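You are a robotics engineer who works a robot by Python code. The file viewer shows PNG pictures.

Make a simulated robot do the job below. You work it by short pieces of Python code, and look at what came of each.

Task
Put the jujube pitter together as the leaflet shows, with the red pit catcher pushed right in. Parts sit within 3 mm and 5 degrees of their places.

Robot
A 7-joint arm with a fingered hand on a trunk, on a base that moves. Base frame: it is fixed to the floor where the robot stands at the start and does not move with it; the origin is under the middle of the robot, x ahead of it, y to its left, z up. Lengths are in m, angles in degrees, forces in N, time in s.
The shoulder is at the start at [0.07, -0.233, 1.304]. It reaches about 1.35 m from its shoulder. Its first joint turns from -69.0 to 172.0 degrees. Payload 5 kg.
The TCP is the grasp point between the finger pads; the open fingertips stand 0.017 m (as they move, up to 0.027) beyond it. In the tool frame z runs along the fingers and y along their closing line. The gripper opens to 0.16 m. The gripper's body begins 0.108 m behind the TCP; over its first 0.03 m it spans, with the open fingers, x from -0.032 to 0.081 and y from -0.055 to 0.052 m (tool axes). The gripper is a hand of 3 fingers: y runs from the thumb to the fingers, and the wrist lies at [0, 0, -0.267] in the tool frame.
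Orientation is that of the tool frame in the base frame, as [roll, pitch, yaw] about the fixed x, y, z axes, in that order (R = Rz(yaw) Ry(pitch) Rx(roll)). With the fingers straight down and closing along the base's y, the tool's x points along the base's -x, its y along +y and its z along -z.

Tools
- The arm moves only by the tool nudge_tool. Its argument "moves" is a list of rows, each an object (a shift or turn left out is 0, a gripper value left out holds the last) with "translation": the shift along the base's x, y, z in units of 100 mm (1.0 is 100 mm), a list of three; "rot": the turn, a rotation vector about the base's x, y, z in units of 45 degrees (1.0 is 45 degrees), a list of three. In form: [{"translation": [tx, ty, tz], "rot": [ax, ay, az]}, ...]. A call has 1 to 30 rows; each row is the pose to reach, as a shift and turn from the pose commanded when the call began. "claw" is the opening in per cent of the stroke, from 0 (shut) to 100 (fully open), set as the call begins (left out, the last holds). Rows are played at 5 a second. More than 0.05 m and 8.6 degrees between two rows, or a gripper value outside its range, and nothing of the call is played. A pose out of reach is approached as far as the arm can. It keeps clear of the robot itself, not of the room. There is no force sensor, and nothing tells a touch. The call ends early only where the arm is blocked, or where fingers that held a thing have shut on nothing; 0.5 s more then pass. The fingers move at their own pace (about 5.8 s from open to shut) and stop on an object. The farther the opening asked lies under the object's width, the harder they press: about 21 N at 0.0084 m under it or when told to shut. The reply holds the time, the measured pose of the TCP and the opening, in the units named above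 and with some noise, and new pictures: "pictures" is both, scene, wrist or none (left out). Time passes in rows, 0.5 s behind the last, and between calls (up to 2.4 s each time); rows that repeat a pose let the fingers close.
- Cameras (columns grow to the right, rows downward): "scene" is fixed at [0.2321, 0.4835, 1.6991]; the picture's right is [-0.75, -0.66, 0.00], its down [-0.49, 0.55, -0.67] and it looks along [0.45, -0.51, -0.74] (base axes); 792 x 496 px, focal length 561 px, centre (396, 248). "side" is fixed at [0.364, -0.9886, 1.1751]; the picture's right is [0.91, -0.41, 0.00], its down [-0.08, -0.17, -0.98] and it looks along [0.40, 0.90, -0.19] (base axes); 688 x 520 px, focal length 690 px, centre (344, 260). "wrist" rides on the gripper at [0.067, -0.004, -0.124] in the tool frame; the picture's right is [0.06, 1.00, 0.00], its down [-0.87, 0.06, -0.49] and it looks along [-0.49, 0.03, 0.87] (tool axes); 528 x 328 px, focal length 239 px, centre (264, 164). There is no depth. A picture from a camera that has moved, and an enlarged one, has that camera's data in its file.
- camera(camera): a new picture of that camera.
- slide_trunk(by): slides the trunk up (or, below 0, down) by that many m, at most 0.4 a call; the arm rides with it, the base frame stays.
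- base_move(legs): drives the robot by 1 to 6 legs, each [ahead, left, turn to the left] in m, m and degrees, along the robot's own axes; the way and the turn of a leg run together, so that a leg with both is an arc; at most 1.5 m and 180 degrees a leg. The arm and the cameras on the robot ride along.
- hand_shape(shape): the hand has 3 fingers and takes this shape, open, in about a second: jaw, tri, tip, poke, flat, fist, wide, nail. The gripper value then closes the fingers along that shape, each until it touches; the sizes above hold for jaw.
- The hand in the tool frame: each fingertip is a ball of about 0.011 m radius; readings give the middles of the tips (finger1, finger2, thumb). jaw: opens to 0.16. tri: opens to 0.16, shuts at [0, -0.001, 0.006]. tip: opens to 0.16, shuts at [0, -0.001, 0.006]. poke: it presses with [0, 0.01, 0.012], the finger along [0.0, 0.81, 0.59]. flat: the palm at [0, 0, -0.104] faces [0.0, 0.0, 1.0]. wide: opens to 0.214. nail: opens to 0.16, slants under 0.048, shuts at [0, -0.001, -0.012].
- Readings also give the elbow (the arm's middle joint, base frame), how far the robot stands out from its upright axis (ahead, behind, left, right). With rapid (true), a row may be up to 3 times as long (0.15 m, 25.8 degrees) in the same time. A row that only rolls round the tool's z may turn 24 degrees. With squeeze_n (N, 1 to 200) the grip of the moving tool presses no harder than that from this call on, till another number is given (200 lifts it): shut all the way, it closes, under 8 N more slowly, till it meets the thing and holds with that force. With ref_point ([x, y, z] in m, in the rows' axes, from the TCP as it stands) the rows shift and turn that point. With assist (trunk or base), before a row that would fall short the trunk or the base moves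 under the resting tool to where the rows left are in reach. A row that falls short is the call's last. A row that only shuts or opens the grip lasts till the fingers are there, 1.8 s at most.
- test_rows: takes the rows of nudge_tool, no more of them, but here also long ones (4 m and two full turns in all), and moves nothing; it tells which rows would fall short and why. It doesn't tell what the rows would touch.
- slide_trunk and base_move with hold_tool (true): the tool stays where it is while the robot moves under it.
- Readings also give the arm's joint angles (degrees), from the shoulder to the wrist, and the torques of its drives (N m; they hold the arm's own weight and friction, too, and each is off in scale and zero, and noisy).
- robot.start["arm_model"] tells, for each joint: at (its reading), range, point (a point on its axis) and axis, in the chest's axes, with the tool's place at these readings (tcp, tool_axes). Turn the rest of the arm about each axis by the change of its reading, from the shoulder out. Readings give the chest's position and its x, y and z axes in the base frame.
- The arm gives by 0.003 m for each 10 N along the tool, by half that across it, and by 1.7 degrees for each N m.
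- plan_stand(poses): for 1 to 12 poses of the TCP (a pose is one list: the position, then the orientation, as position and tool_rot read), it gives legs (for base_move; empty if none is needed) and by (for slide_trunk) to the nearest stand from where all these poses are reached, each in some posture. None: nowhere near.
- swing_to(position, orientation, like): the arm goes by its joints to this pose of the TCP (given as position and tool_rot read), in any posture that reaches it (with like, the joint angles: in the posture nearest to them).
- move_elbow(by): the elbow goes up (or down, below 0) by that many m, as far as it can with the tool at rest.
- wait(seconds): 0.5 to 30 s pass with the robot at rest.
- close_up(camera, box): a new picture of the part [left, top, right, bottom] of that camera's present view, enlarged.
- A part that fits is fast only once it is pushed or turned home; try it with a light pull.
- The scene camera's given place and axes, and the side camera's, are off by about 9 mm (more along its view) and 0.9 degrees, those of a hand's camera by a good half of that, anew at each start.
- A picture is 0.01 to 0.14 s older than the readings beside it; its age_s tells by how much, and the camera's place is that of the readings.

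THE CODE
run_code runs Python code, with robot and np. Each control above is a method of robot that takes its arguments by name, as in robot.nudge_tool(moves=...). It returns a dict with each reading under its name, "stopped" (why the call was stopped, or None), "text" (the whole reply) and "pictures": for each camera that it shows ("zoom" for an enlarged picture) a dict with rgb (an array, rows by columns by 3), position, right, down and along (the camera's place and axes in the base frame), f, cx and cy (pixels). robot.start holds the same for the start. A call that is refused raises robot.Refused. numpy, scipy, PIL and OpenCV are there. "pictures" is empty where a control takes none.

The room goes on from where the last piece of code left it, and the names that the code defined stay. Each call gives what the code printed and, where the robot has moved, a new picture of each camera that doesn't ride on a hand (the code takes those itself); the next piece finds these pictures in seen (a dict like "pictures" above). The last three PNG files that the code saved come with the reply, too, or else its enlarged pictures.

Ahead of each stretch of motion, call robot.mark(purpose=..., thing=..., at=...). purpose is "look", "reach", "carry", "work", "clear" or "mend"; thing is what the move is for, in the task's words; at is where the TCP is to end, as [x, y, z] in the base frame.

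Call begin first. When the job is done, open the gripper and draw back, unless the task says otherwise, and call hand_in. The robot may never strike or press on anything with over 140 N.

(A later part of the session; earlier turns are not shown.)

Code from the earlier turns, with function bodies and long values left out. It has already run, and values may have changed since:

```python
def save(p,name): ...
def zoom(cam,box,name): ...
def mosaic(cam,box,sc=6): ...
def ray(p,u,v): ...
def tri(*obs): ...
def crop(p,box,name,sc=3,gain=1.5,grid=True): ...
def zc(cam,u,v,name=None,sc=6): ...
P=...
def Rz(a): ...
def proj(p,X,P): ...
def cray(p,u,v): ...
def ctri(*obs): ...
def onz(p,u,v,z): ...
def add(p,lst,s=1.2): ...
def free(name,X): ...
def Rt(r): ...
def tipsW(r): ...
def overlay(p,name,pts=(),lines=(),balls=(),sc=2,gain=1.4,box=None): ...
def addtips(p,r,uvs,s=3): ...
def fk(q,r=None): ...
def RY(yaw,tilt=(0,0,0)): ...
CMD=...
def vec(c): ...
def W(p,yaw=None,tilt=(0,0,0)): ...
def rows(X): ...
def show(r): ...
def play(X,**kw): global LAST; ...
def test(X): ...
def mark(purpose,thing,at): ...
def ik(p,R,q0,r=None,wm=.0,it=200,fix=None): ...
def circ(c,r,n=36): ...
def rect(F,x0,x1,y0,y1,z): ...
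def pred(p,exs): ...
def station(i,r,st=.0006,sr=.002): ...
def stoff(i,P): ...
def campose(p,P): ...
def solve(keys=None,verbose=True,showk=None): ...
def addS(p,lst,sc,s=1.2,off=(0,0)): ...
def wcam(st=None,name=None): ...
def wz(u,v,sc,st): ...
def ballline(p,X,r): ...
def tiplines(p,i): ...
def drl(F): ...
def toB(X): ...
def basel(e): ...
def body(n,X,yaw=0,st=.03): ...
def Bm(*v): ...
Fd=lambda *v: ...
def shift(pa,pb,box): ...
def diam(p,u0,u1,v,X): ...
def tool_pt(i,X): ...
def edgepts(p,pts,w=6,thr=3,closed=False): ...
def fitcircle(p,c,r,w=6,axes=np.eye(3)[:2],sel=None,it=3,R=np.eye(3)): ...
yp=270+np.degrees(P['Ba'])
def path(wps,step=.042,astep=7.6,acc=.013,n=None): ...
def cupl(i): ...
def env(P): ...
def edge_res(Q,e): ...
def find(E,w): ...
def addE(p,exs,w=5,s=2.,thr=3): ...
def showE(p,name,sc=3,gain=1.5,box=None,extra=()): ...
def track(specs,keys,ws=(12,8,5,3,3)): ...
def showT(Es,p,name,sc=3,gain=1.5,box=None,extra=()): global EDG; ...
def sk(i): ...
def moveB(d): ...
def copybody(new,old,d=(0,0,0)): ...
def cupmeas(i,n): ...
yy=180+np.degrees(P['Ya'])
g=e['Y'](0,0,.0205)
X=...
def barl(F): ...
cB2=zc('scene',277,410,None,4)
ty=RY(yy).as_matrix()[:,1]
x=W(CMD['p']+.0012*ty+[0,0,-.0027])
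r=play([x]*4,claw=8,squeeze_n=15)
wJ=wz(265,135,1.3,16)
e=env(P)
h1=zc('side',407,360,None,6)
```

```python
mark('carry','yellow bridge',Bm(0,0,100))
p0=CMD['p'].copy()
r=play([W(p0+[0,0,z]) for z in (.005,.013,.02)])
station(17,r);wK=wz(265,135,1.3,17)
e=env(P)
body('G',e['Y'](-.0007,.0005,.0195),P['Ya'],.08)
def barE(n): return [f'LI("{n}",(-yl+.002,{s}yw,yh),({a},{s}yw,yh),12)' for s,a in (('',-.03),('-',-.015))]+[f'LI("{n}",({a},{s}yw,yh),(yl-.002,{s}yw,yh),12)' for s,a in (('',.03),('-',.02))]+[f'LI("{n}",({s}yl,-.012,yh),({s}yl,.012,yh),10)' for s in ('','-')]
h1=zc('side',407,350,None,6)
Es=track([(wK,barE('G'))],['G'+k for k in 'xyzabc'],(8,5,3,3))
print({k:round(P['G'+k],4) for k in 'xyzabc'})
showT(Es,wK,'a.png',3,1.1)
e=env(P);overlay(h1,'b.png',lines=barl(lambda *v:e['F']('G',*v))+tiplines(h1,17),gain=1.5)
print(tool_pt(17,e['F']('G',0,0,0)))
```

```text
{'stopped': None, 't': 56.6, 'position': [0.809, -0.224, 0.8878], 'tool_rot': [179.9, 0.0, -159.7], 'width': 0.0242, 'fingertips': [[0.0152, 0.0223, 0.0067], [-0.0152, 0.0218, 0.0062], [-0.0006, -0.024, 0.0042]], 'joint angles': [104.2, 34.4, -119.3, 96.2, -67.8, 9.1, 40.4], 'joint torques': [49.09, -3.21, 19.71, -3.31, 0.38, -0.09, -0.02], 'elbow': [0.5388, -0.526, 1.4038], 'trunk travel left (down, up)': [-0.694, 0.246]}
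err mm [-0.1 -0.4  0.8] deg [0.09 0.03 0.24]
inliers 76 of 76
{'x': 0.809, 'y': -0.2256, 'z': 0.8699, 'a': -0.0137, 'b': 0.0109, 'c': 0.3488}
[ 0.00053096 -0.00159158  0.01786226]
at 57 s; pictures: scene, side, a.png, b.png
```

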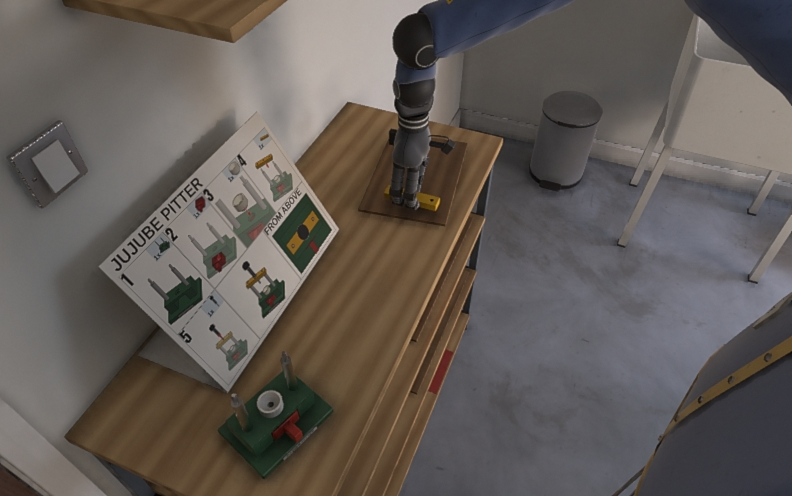

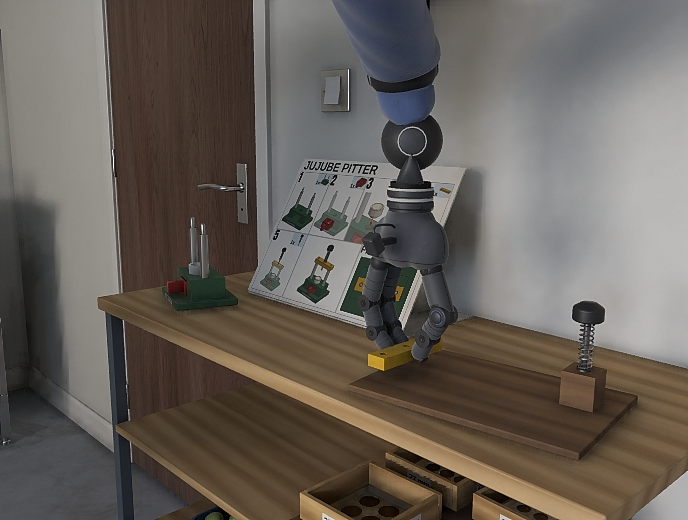

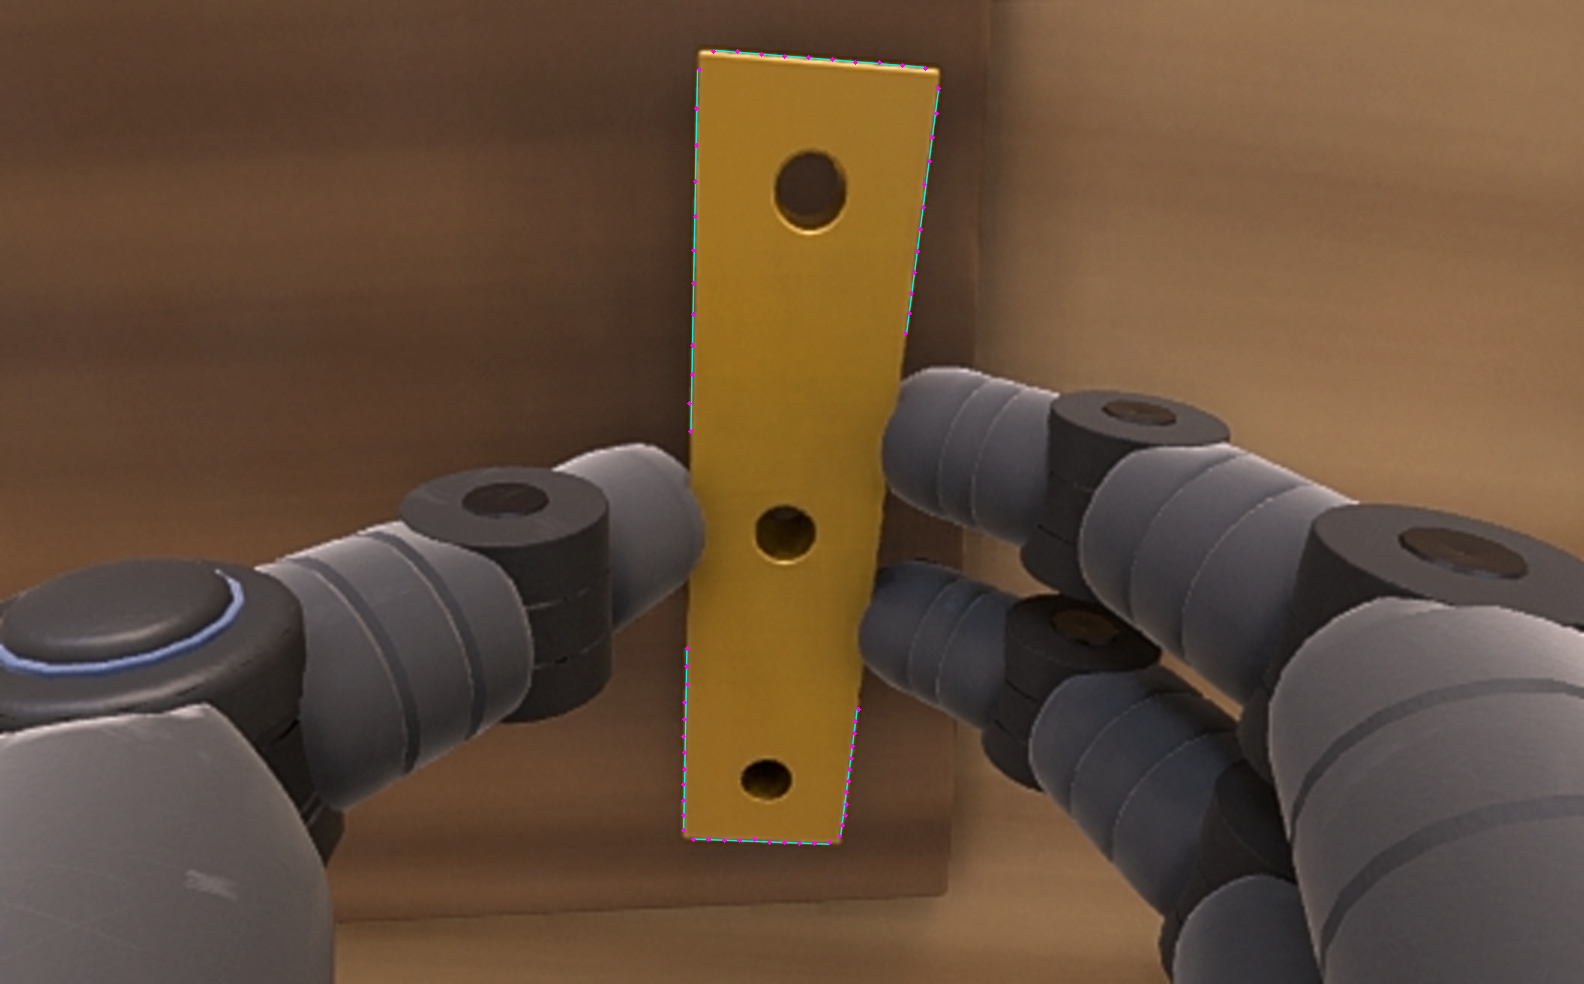

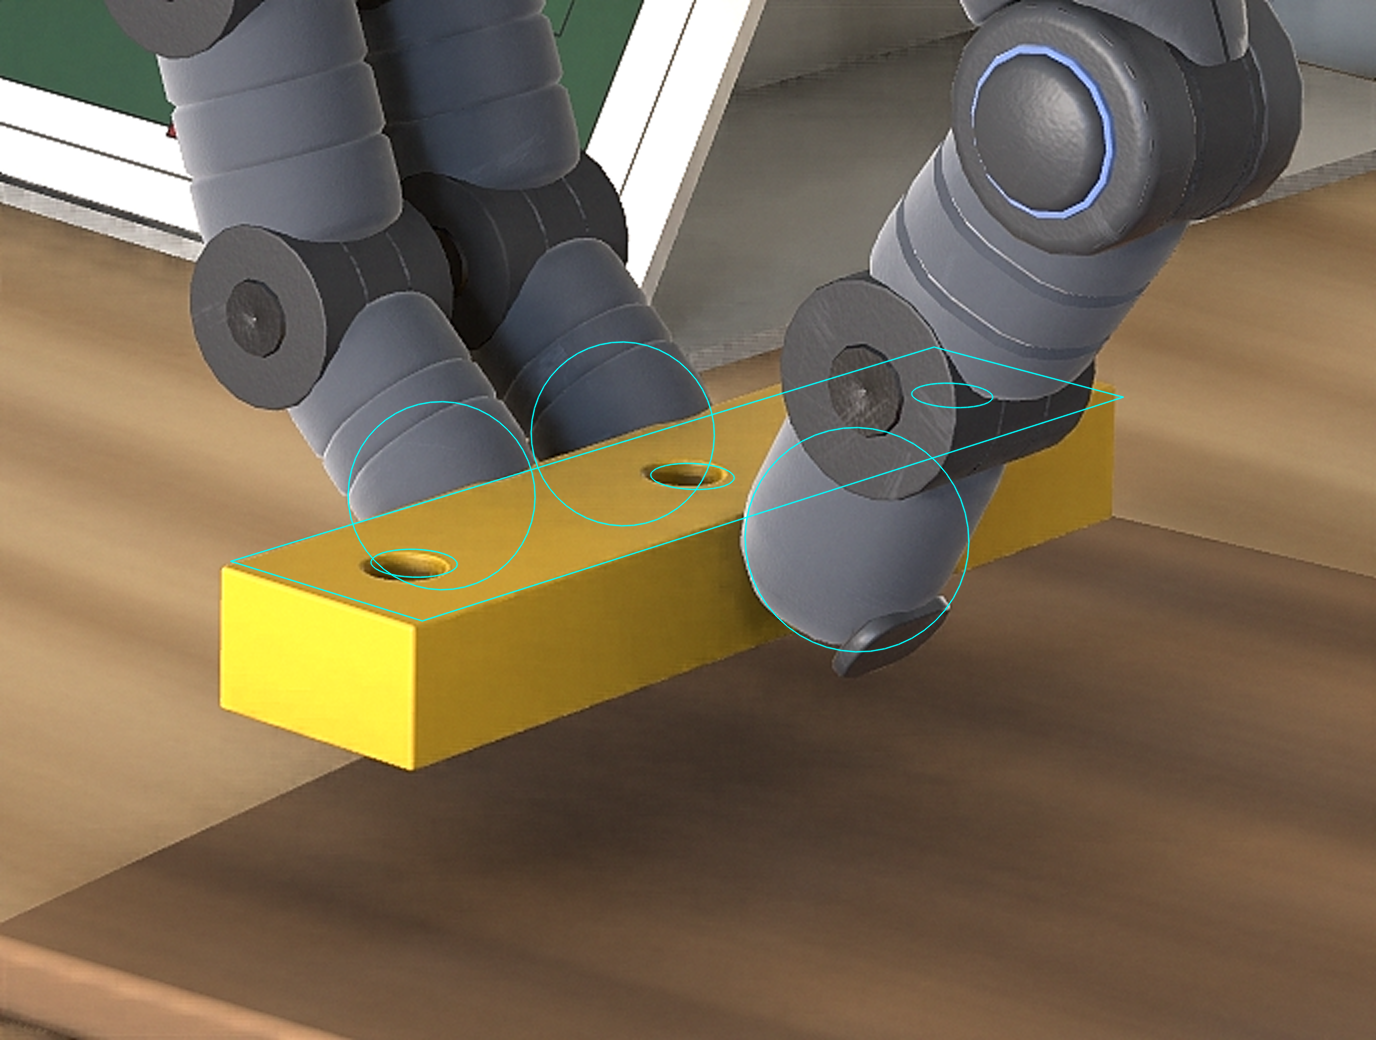

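```python
barT=np.array([.0004,-.0016,.018])
h=Bm(0,0,P['hp']*1e3+4.5)-RY(yp).as_matrix()@barT
h[0]-=.001
p0=CMD['p'].copy()
mark('carry','yellow bridge',h-[0,0,.026])
X=path([W(p0+[-.015,.015,.06],yy+2),W([.645,.0,1.04],245),W([h[0],h[1],1.06],yp),W(h,yp)],step=.042,acc=.011)
print(len(X));print(X[:,:4].round(3));test(X)
r=play(X)
station(18,r);wK=wz(265,135,1.3,18)
e=env(P)
body('H',e['TL'](18,*barT),np.pi/2+P['Ba'],.05)
h1=zc('side',198,222,None,6);h2=zc('scene',257,372,None,6)
e=env(P);L=basel(e)[3:]+barl(lambda *v:e['F']('H',*v))
overlay(wK,'a.png',lines=L,sc=3,gain=1.3);overlay(h1,'b.png',lines=L,gain=1.8);overlay(h2,'c.png',lines=L,gain=1.8)
```

```text
20
[[ 8.08000e-01 -2.22000e-01  8.93000e-01  2.00285e+02]
 [ 8.02000e-01 -2.16000e-01  9.07000e-01  2.01298e+02]
 [ 7.91000e-01 -2.02000e-01  9.27000e-01  2.03859e+02]
 [ 7.73000e-01 -1.78000e-01  9.50000e-01  2.08486e+02]
 [ 7.52000e-01 -1.49000e-01  9.70000e-01  2.14306e+02]
 [ 7.30000e-01 -1.19000e-01  9.87000e-01  2.20541e+02]
 [ 7.08000e-01 -8.70000e-02  1.00100e+00  2.26953e+02]
 [ 6.89000e-01 -5.30000e-02  1.01300e+00  2.33077e+02]
 [ 6.74000e-01 -1.60000e-02  1.02400e+00  2.38778e+02]
 [ 6.62000e-01  2.20000e-02  1.03300e+00  2.43992e+02]
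 [ 6.54000e-01  6.20000e-02  1.04000e+00  2.48685e+02]
 [ 6.49000e-01  1.02000e-01  1.04600e+00  2.52854e+02]
 [ 6.48000e-01  1.43000e-01  1.04900e+00  2.56516e+02]
 [ 6.49000e-01  1.84000e-01  1.05200e+00  2.59834e+02]
 [ 6.50000e-01  2.25000e-01  1.05200e+00  2.63081e+02]
 [ 6.50000e-01  2.59000e-01  1.04900e+00  2.65812e+02]
 [ 6.51000e-01  2.85000e-01  1.04300e+00  2.67896e+02]
 [ 6.51000e-01  3.01000e-01  1.03300e+00  2.69218e+02]
 [ 6.51000e-01  3.07000e-01  1.02300e+00  2.69677e+02]
 [ 6.51000e-01  3.07000e-01  1.01800e+00  2.69715e+02]]
every row is in reach
fingertips at the last pose, as now bent (base frame): [[0.629, 0.292, 1.012], [0.629, 0.322, 1.012], [0.675, 0.307, 1.014]]
{'stopped': None, 't': 61.4, 'position': [0.6516, 0.3061, 1.0193], 'tool_rot': [180.0, 0.0, -90.4], 'width': 0.0241, 'fingertips': [[0.0152, 0.0223, 0.0067], [-0.0152, 0.0218, 0.0062], [-0.0006, -0.024, 0.0042]], 'joint angles': [113.1, -9.8, -108.3, 89.0, -68.0, 22.9, 9.9], 'joint torques': [44.45, 11.04, 18.23, -5.77, 0.29, -0.07, 0.18], 'elbow': [0.5788, -0.1026, 1.5088], 'trunk travel left (down, up)': [-0.694, 0.246]}
err mm [ 0.2 -1.3  1.3] deg [-0.   -0.   -0.12]
at 61 s; pictures: scene, side, a.png, b.png, c.png
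```

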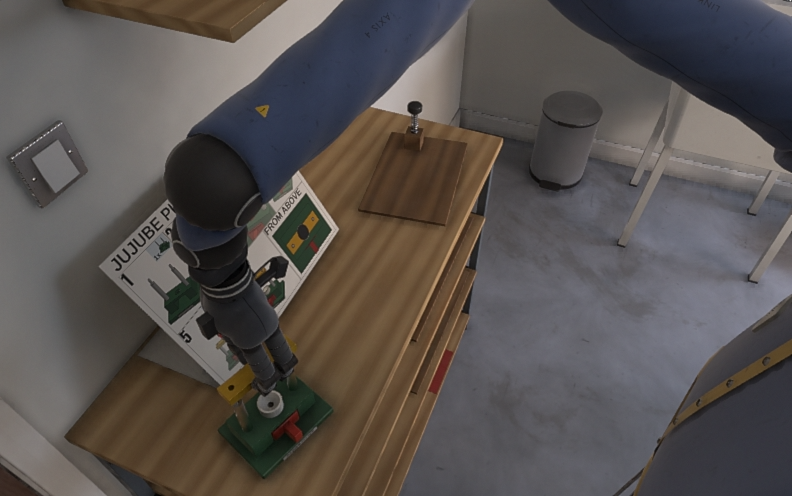

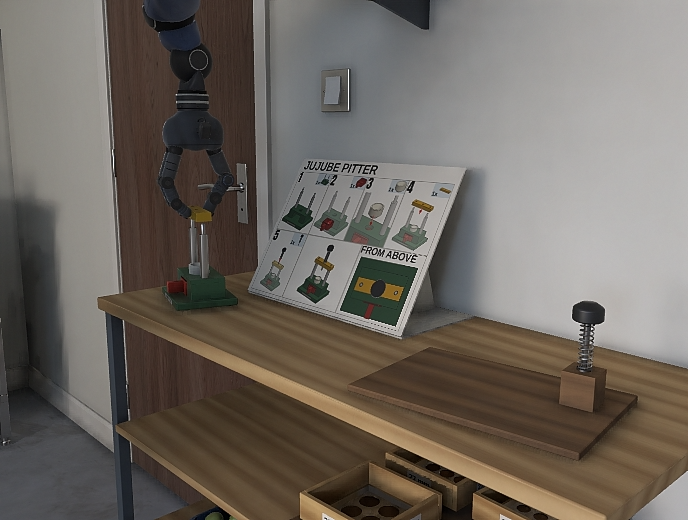

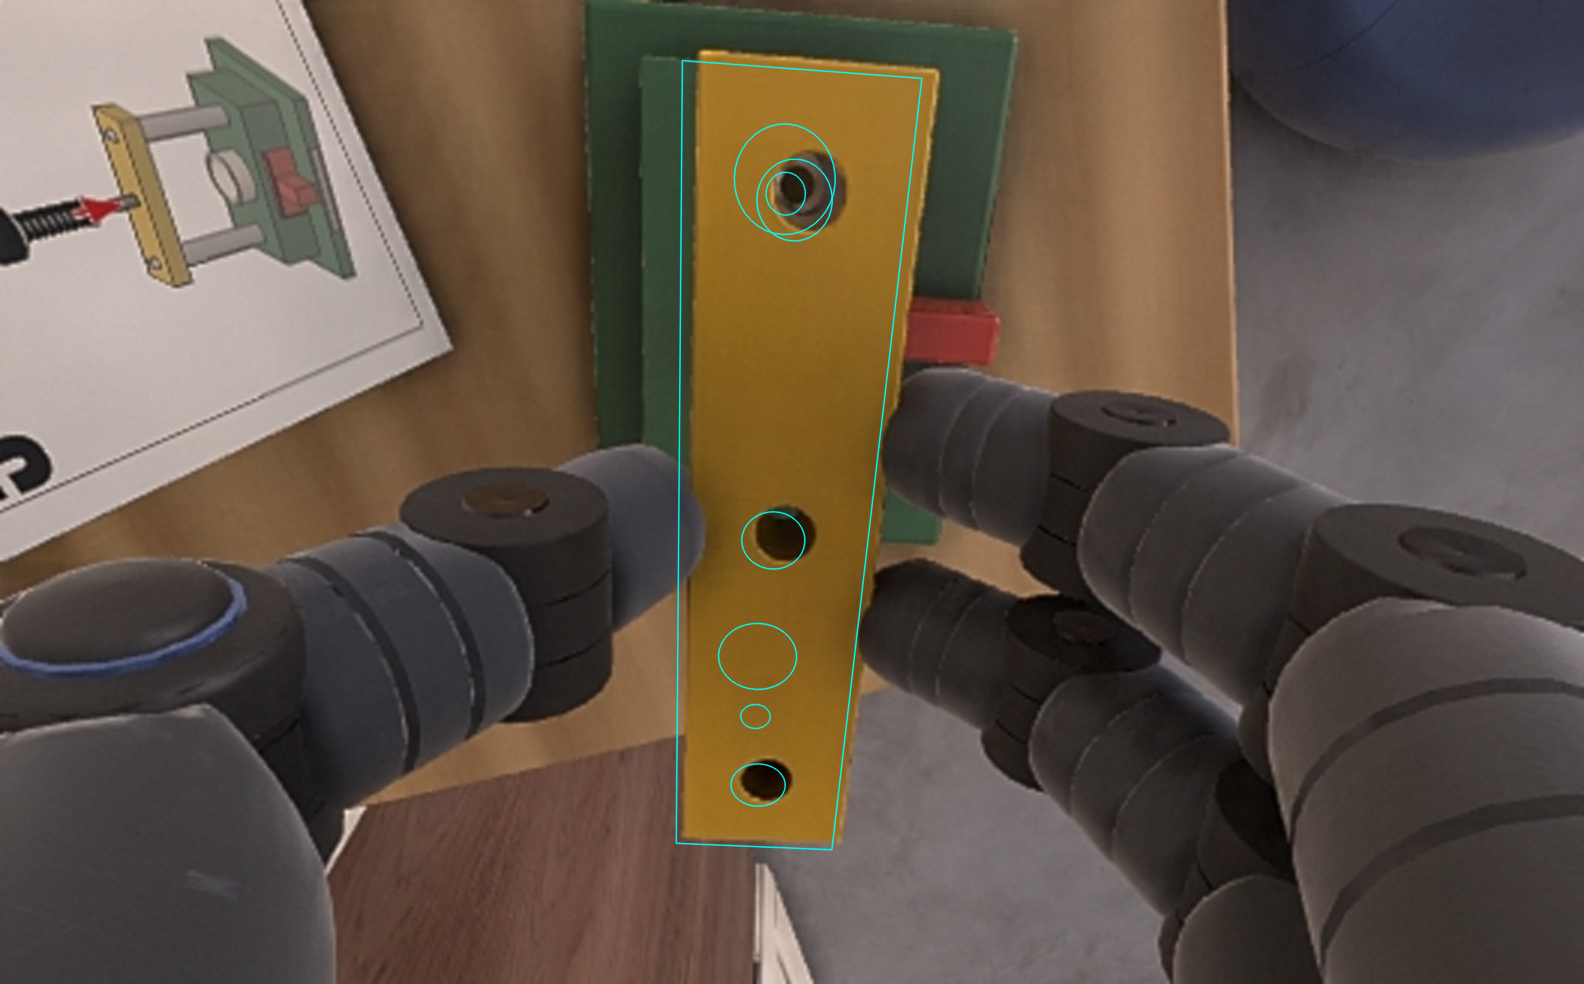

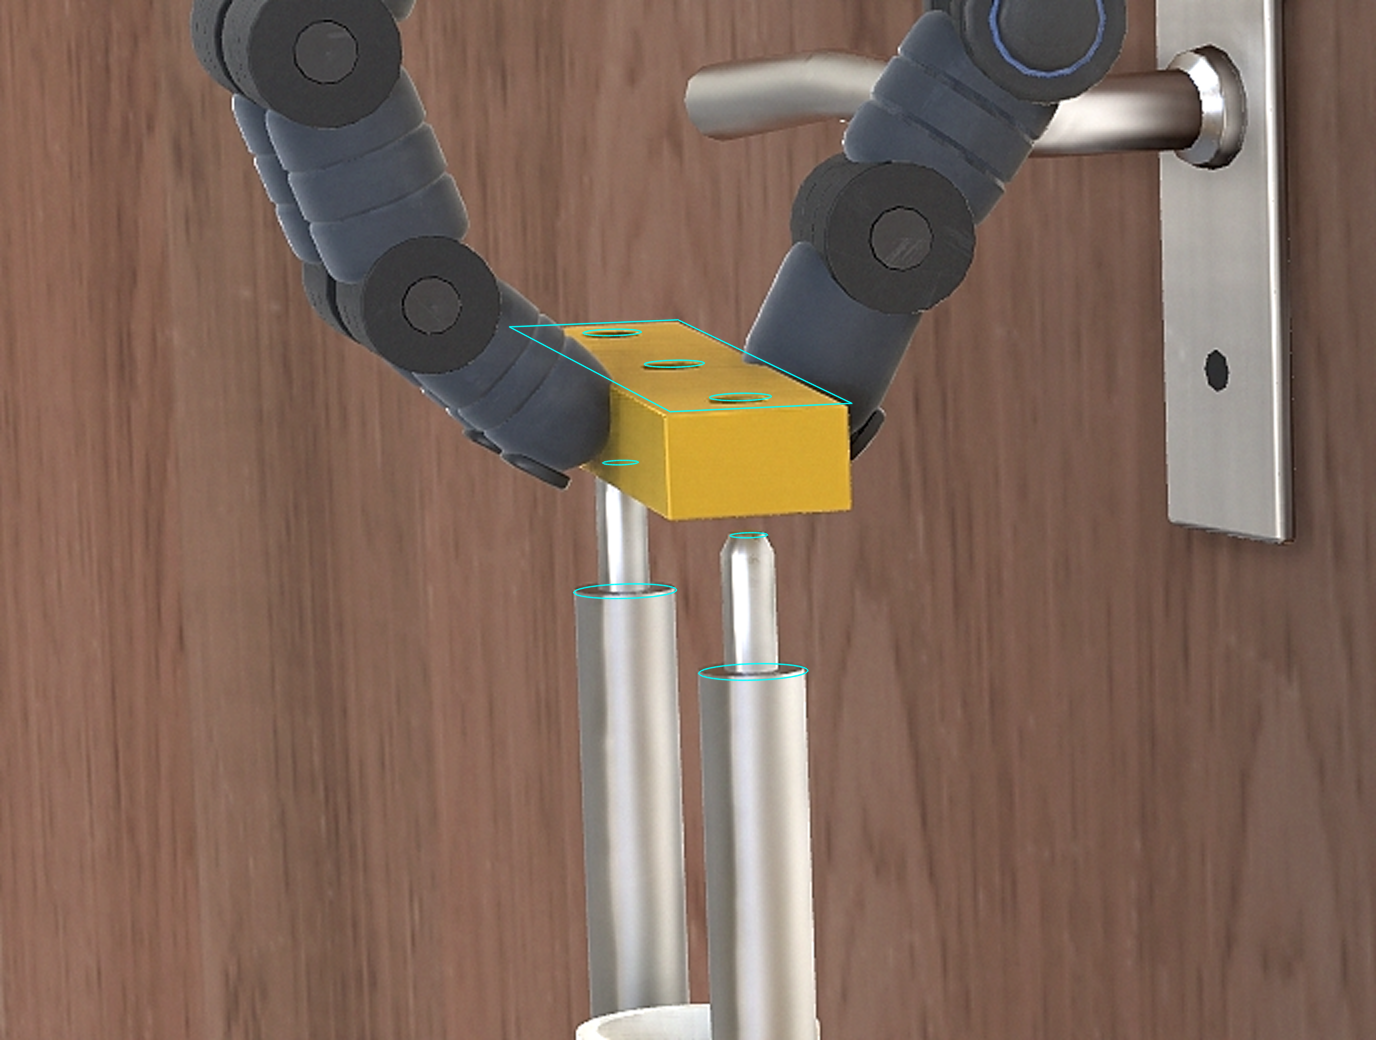

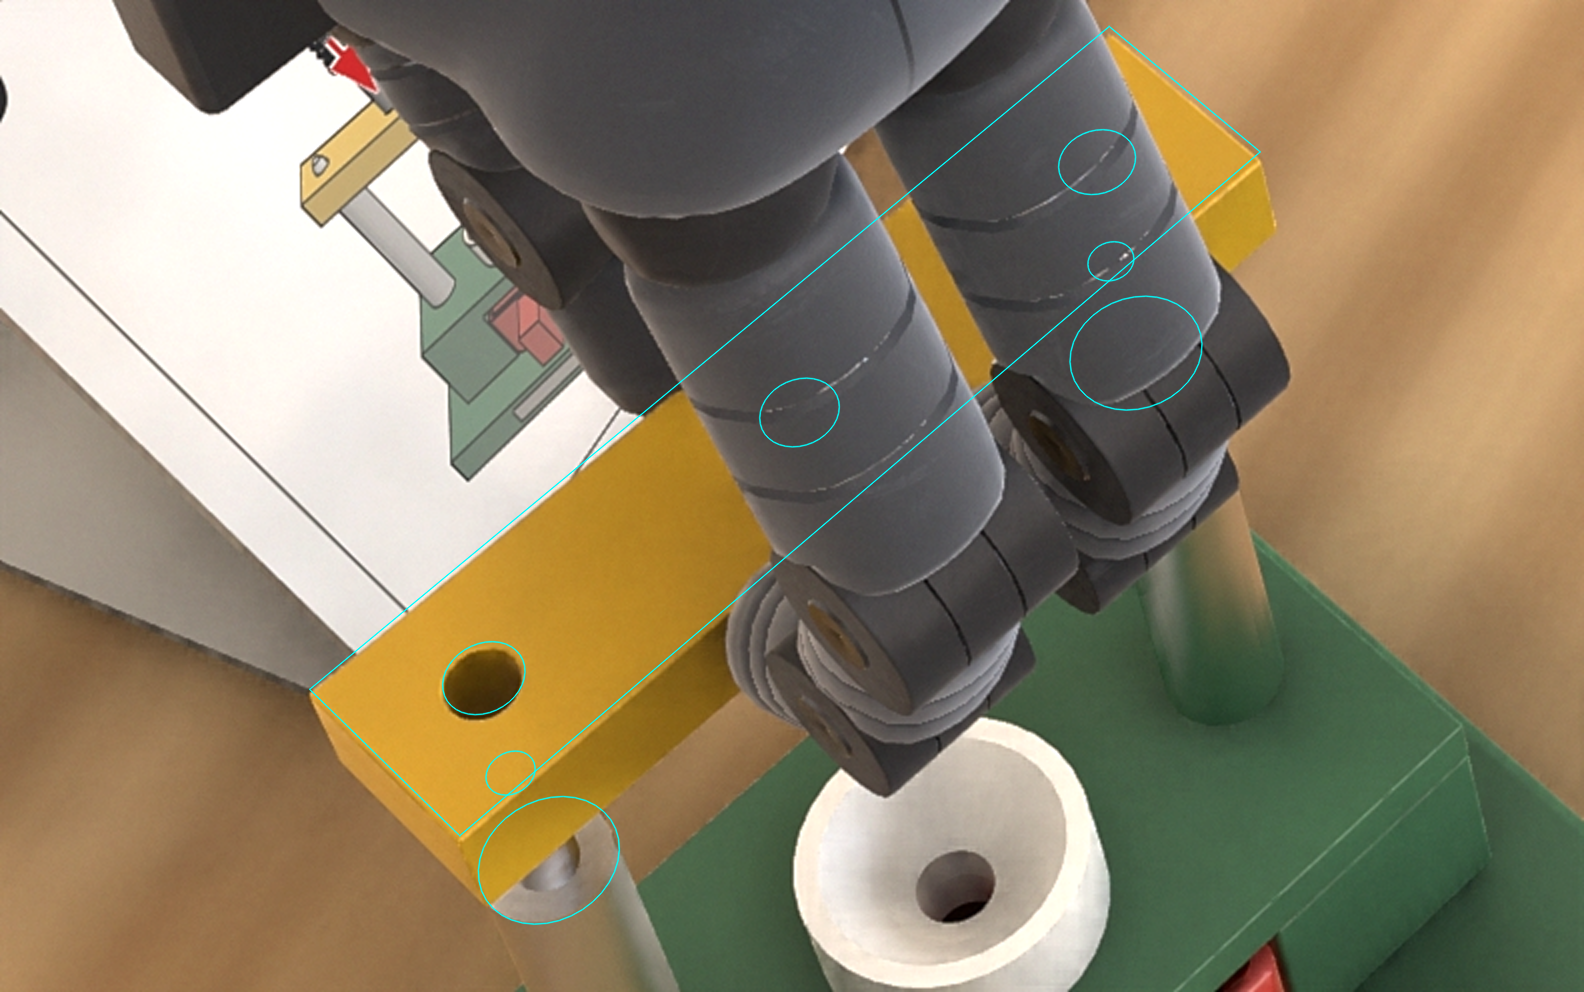

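```python
def barmeas(i,n):
    h1=zc('side',198,222,None,6);h2=zc('scene',257,374,None,6)
    Es=track([(h1,[f'LI("{n}",(-yl,-.012,0),(-yl,.012,0),14)',f'LI("{n}",(-yl,-yw,.001),(-yl,-yw,.014),10)',f'LI("{n}",(-yl,yw,.001),(-yl,yw,.014),6)',f'LI("{n}",(-yl+.003,yw,0),(0,yw,0),12)',f'LI("{n}",(-yl+.003,-yw,yh),(yl-.003,-yw,yh),16)',f'LI("{n}",(yl,-.012,yh),(yl,.002,yh),8)']),
      (h2,[f'LI("{n}",(.018,-yw,yh),(yl-.002,-yw,yh),16)',f'LI("{n}",(yl,-.012,0),(yl,.012,0),10)',f'LI("{n}",(.028,yw,0),(yl-.002,yw,0),12)',f'LI("{n}",(-yl,-.011,yh),(-yl,.012,yh),12)',f'LI("{n}",(-yl+.001,yw,0),(-.053,yw,0),6)',f'CI("{n}",(ps,0,yh),.0046,0,345,24)'])],[n+k for k in 'xyzabc'],(7,5,3,3))
    e=env(P)
    for s in (-1,1): print('hole bottom',toB(e['F'](n,s*P['ps'],0,0))-[0,s*P['ps']*1e3,0],'top',toB(e['F'](n,s*P['ps'],0,P['yh']))-[0,s*P['ps']*1e3,0])
    print('tilt',np.degrees([P[n+'a'],P[n+'b']]).round(2),'yaw',np.degrees(P[n+'c']-P['Ba'])-90,'cmd',toB(CMD['p']))
    showT(Es,h1,'b.png',4,1.8,[200,120,500,380]);showT(Es,h2,'c.png',2,1.6)
    wL=wz(270,58,6,i);crop(wL,[0,0,528,328],'a.png',2,1.6)
barmeas(18,'H')
```

```text
inliers 144 of 154
hole bottom [ -1.3         -0.80699675 107.3       ] top [ -1.4         -0.80699675 123.        ]
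hole bottom [ -1.          -0.79300325 107.5       ] top [ -1.1         -0.79300325 123.2       ]
tilt [ 0.11 -0.33] yaw -0.1813943236163169 cmd [ -2.6   0.4 124.7]
at 61 s; pictures: b.png, c.png, a.png
```

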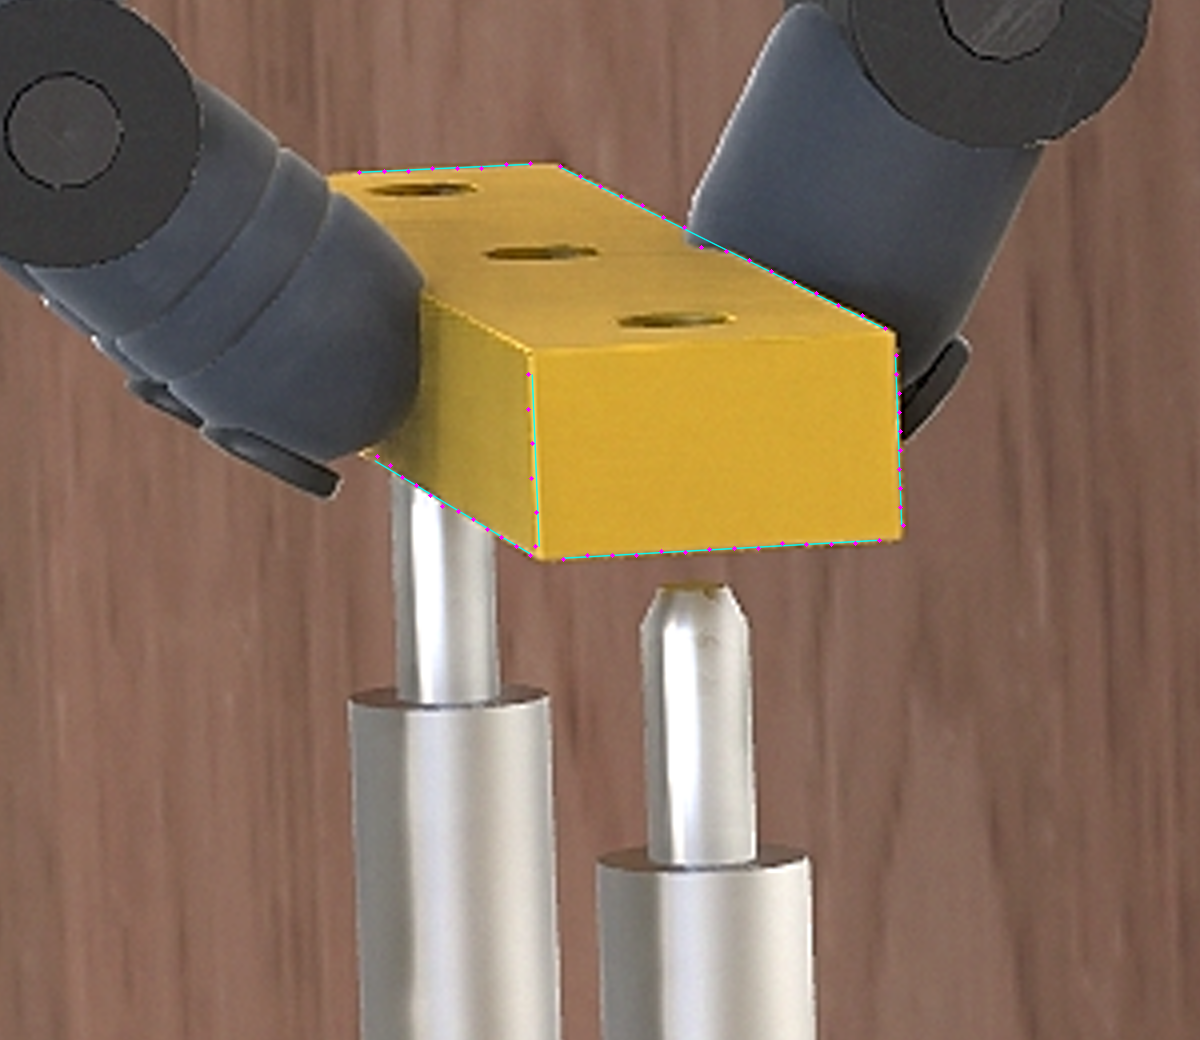

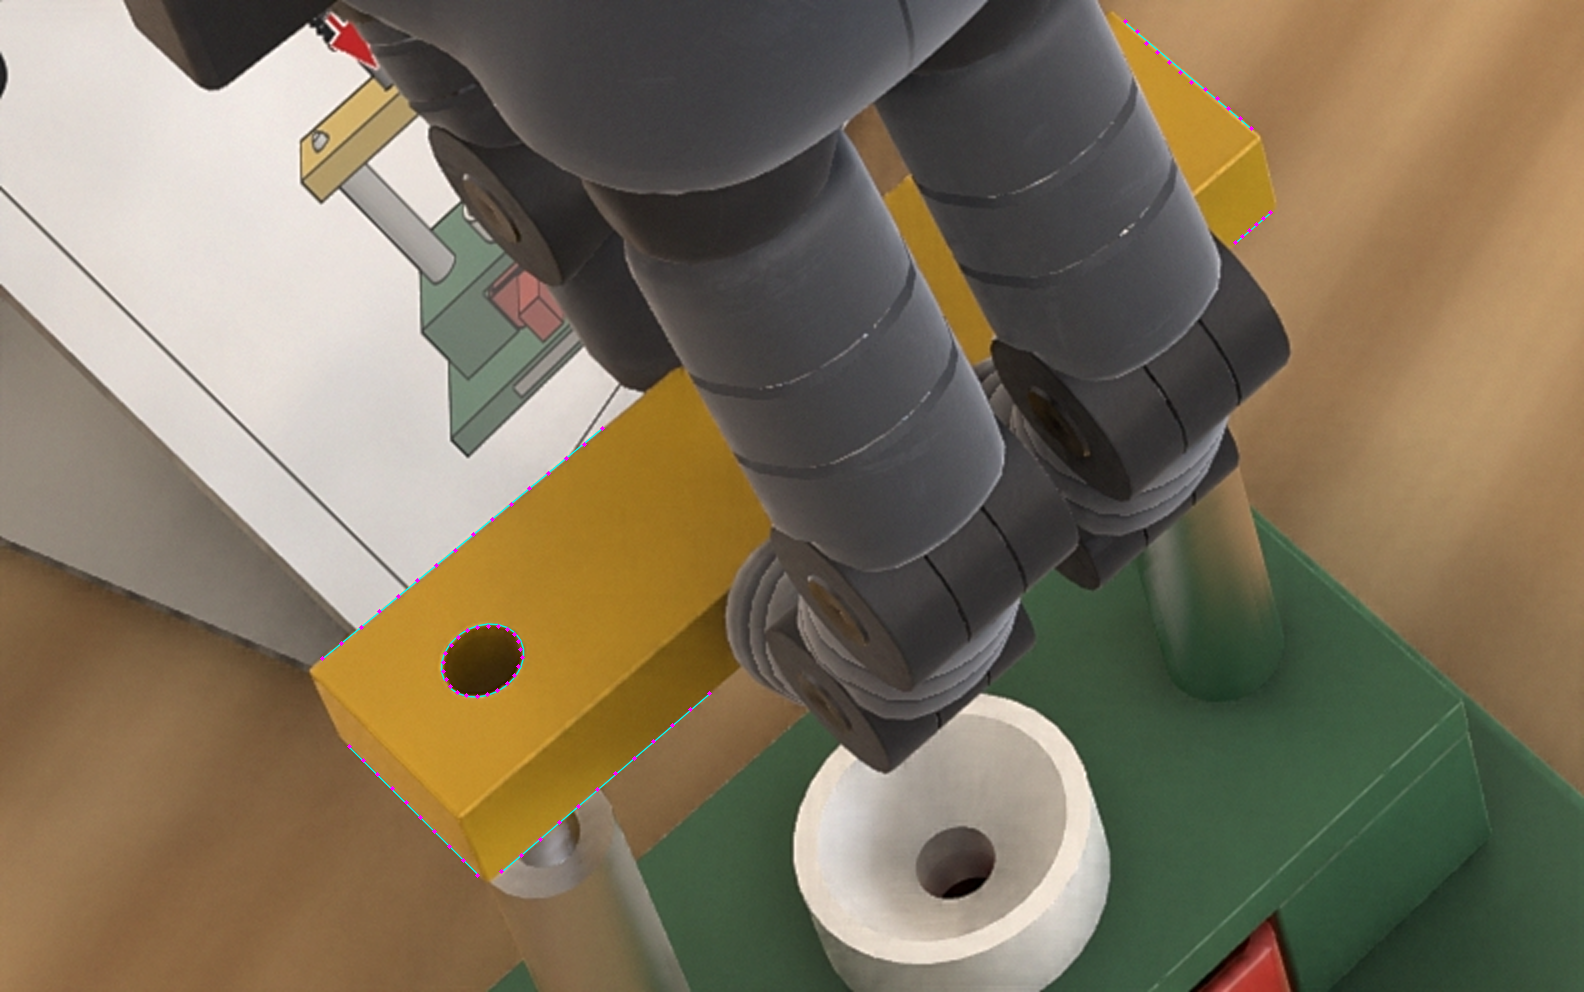

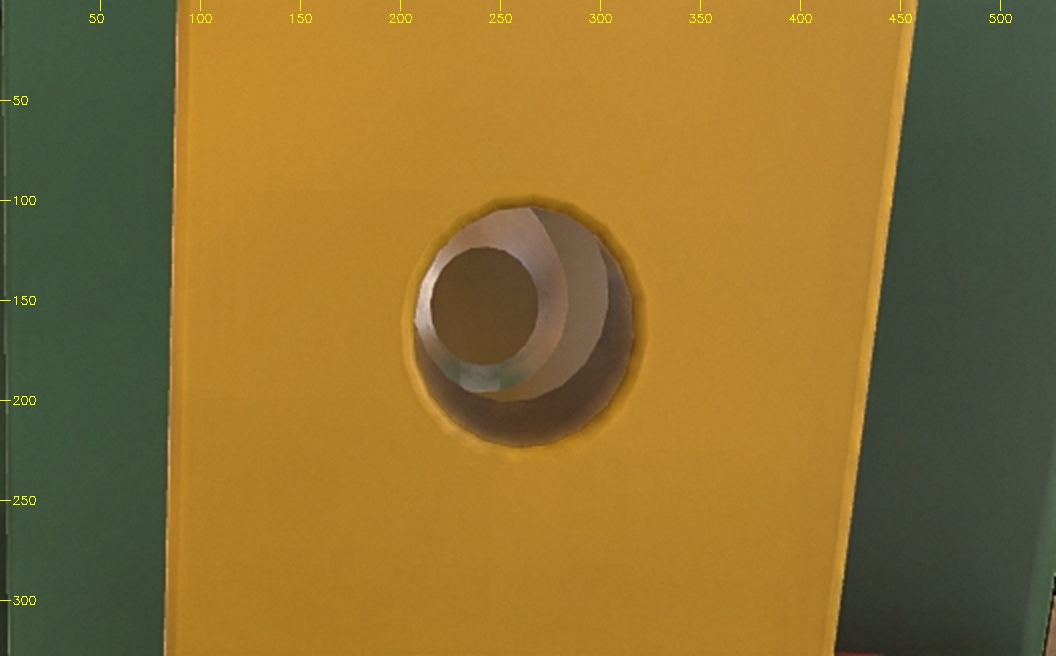

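```python
y2=CMD['yaw']+.15
r=play([W(moveB([1.15,.8,z]),y2) for z in (-2,-4.5,-7,-10)])
station(19,r);copybody('H2','H',(.00115,.0008,-.010));barmeas(19,'H2')
```

```text
{'stopped': None, 't': 62.5, 'position': [0.652, 0.3075, 1.0087], 'tool_rot': [180.0, 0.0, -90.4], 'width': 0.0241, 'fingertips': [[0.0152, 0.0223, 0.0067], [-0.0152, 0.0218, 0.0062], [-0.0006, -0.024, 0.0042]], 'joint angles': [112.4, -10.1, -108.8, 88.6, -67.7, 22.4, 9.9], 'joint torques': [44.86, 11.37, 17.94, -6.54, 0.22, -0.07, 0.16], 'elbow': [0.5781, -0.1006, 1.4995], 'trunk travel left (down, up)': [-0.694, 0.246]}
err mm [-0.6 -0.7  0.7] deg [-0.   -0.   -0.27]
inliers 145 of 153
hole bottom [-5.00000000e-01 -6.99674741e-03  9.74000000e+01] top [-6.00000000e-01 -1.06996747e-01  1.13100000e+02]
hole bottom [-2.00000000e-01 -9.30032526e-02  9.76000000e+01] top [-3.00000000e-01 -9.30032526e-02  1.13300000e+02]
tilt [ 0.15 -0.34] yaw -0.22243636324904514 cmd [ -1.4   1.2 114.7]
at 63 s; pictures: scene, side, b.png, c.png, a.png
```

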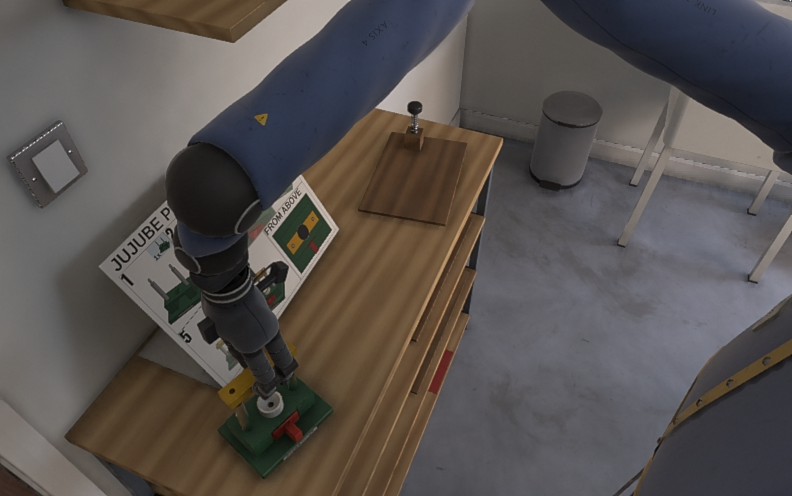

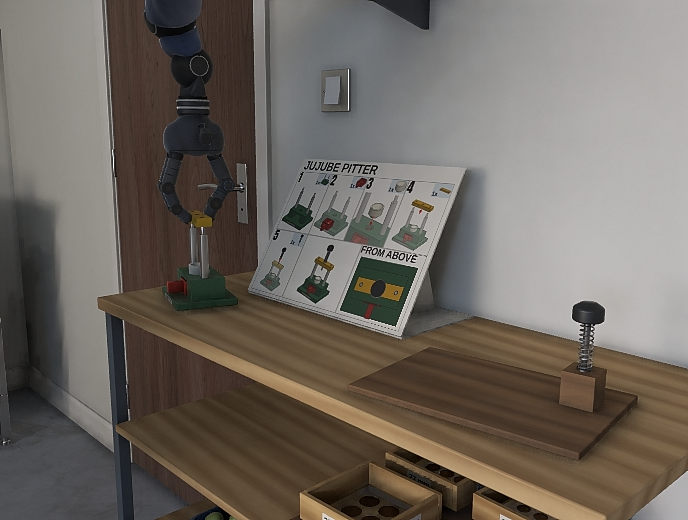

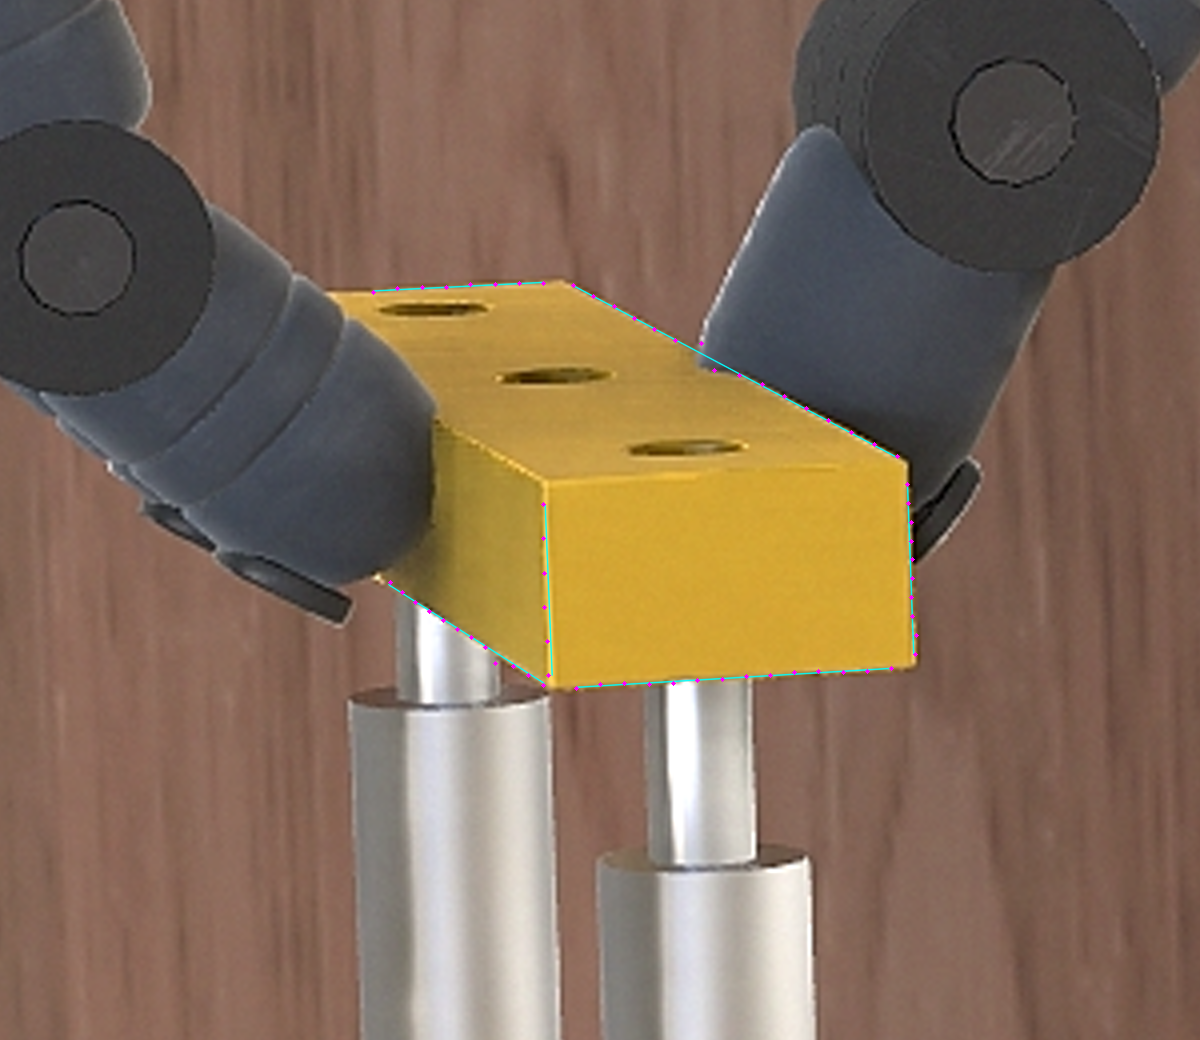

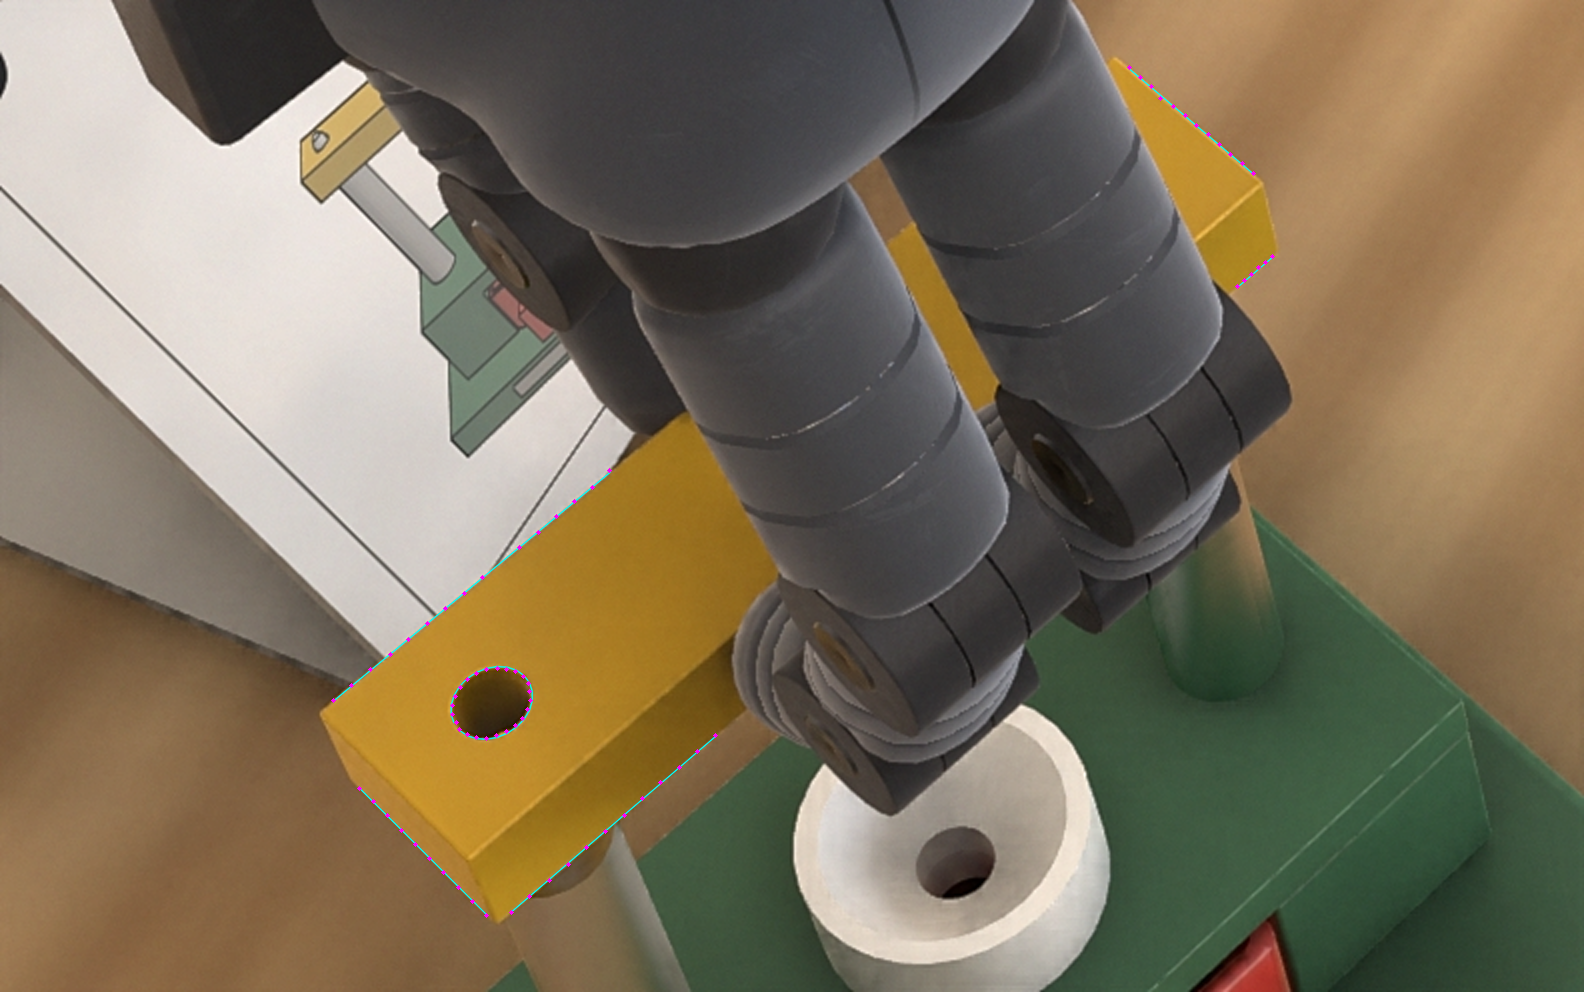

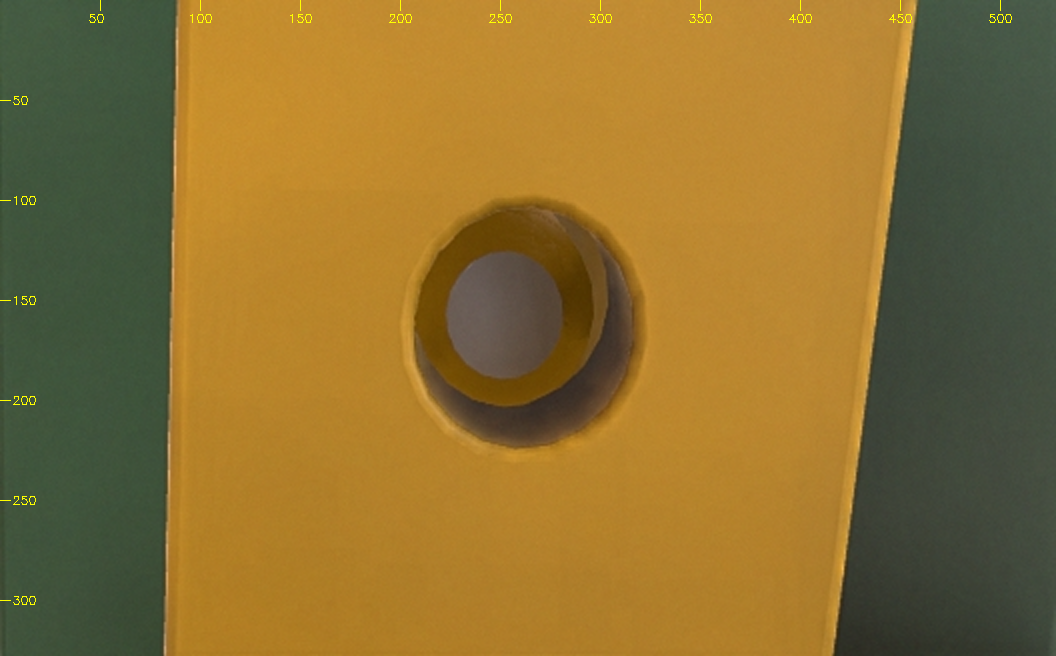

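```python
r=play([W(moveB([.3,0,z])) for z in (-3,-7.5,-12,-15.2,-17.2)])
station(20,r);copybody('H3','H2',(.0003,0,-.0164));barmeas(20,'H3');print(P['hs'])
```

```text
{'stopped': None, 't': 63.8, 'position': [0.6535, 0.309, 0.9928], 'tool_rot': [180.0, 0.0, -90.4], 'width': 0.0241, 'fingertips': [[0.0152, 0.0223, 0.0067], [-0.0152, 0.0218, 0.0062], [-0.0002, -0.0232, 0.0044]], 'joint angles': [111.2, -10.2, -109.4, 88.5, -67.2, 21.3, 9.9], 'joint torques': [42.34, 8.34, 15.37, -4.82, -0.41, 0.2, 0.02], 'elbow': [0.5847, -0.097, 1.4909], 'trunk travel left (down, up)': [-0.694, 0.246]}
err mm [0.6 0.8 2. ] deg [-0.   -0.   -0.27]
inliers 140 of 151
hole bottom [ 0.2        -0.10699675 81.7       ] top [ 0.         -0.10699675 97.3       ]
hole bottom [ 0.4        -0.09300325 81.7       ] top [ 2.00000000e-01 -9.30032526e-02  9.73000000e+01]
tilt [-0.01 -0.61] yaw -0.12063073341928998 cmd [-1.1  1.2 97.5]
0.08105069350056604
at 64 s; pictures: scene, side, b.png, c.png, a.png
```

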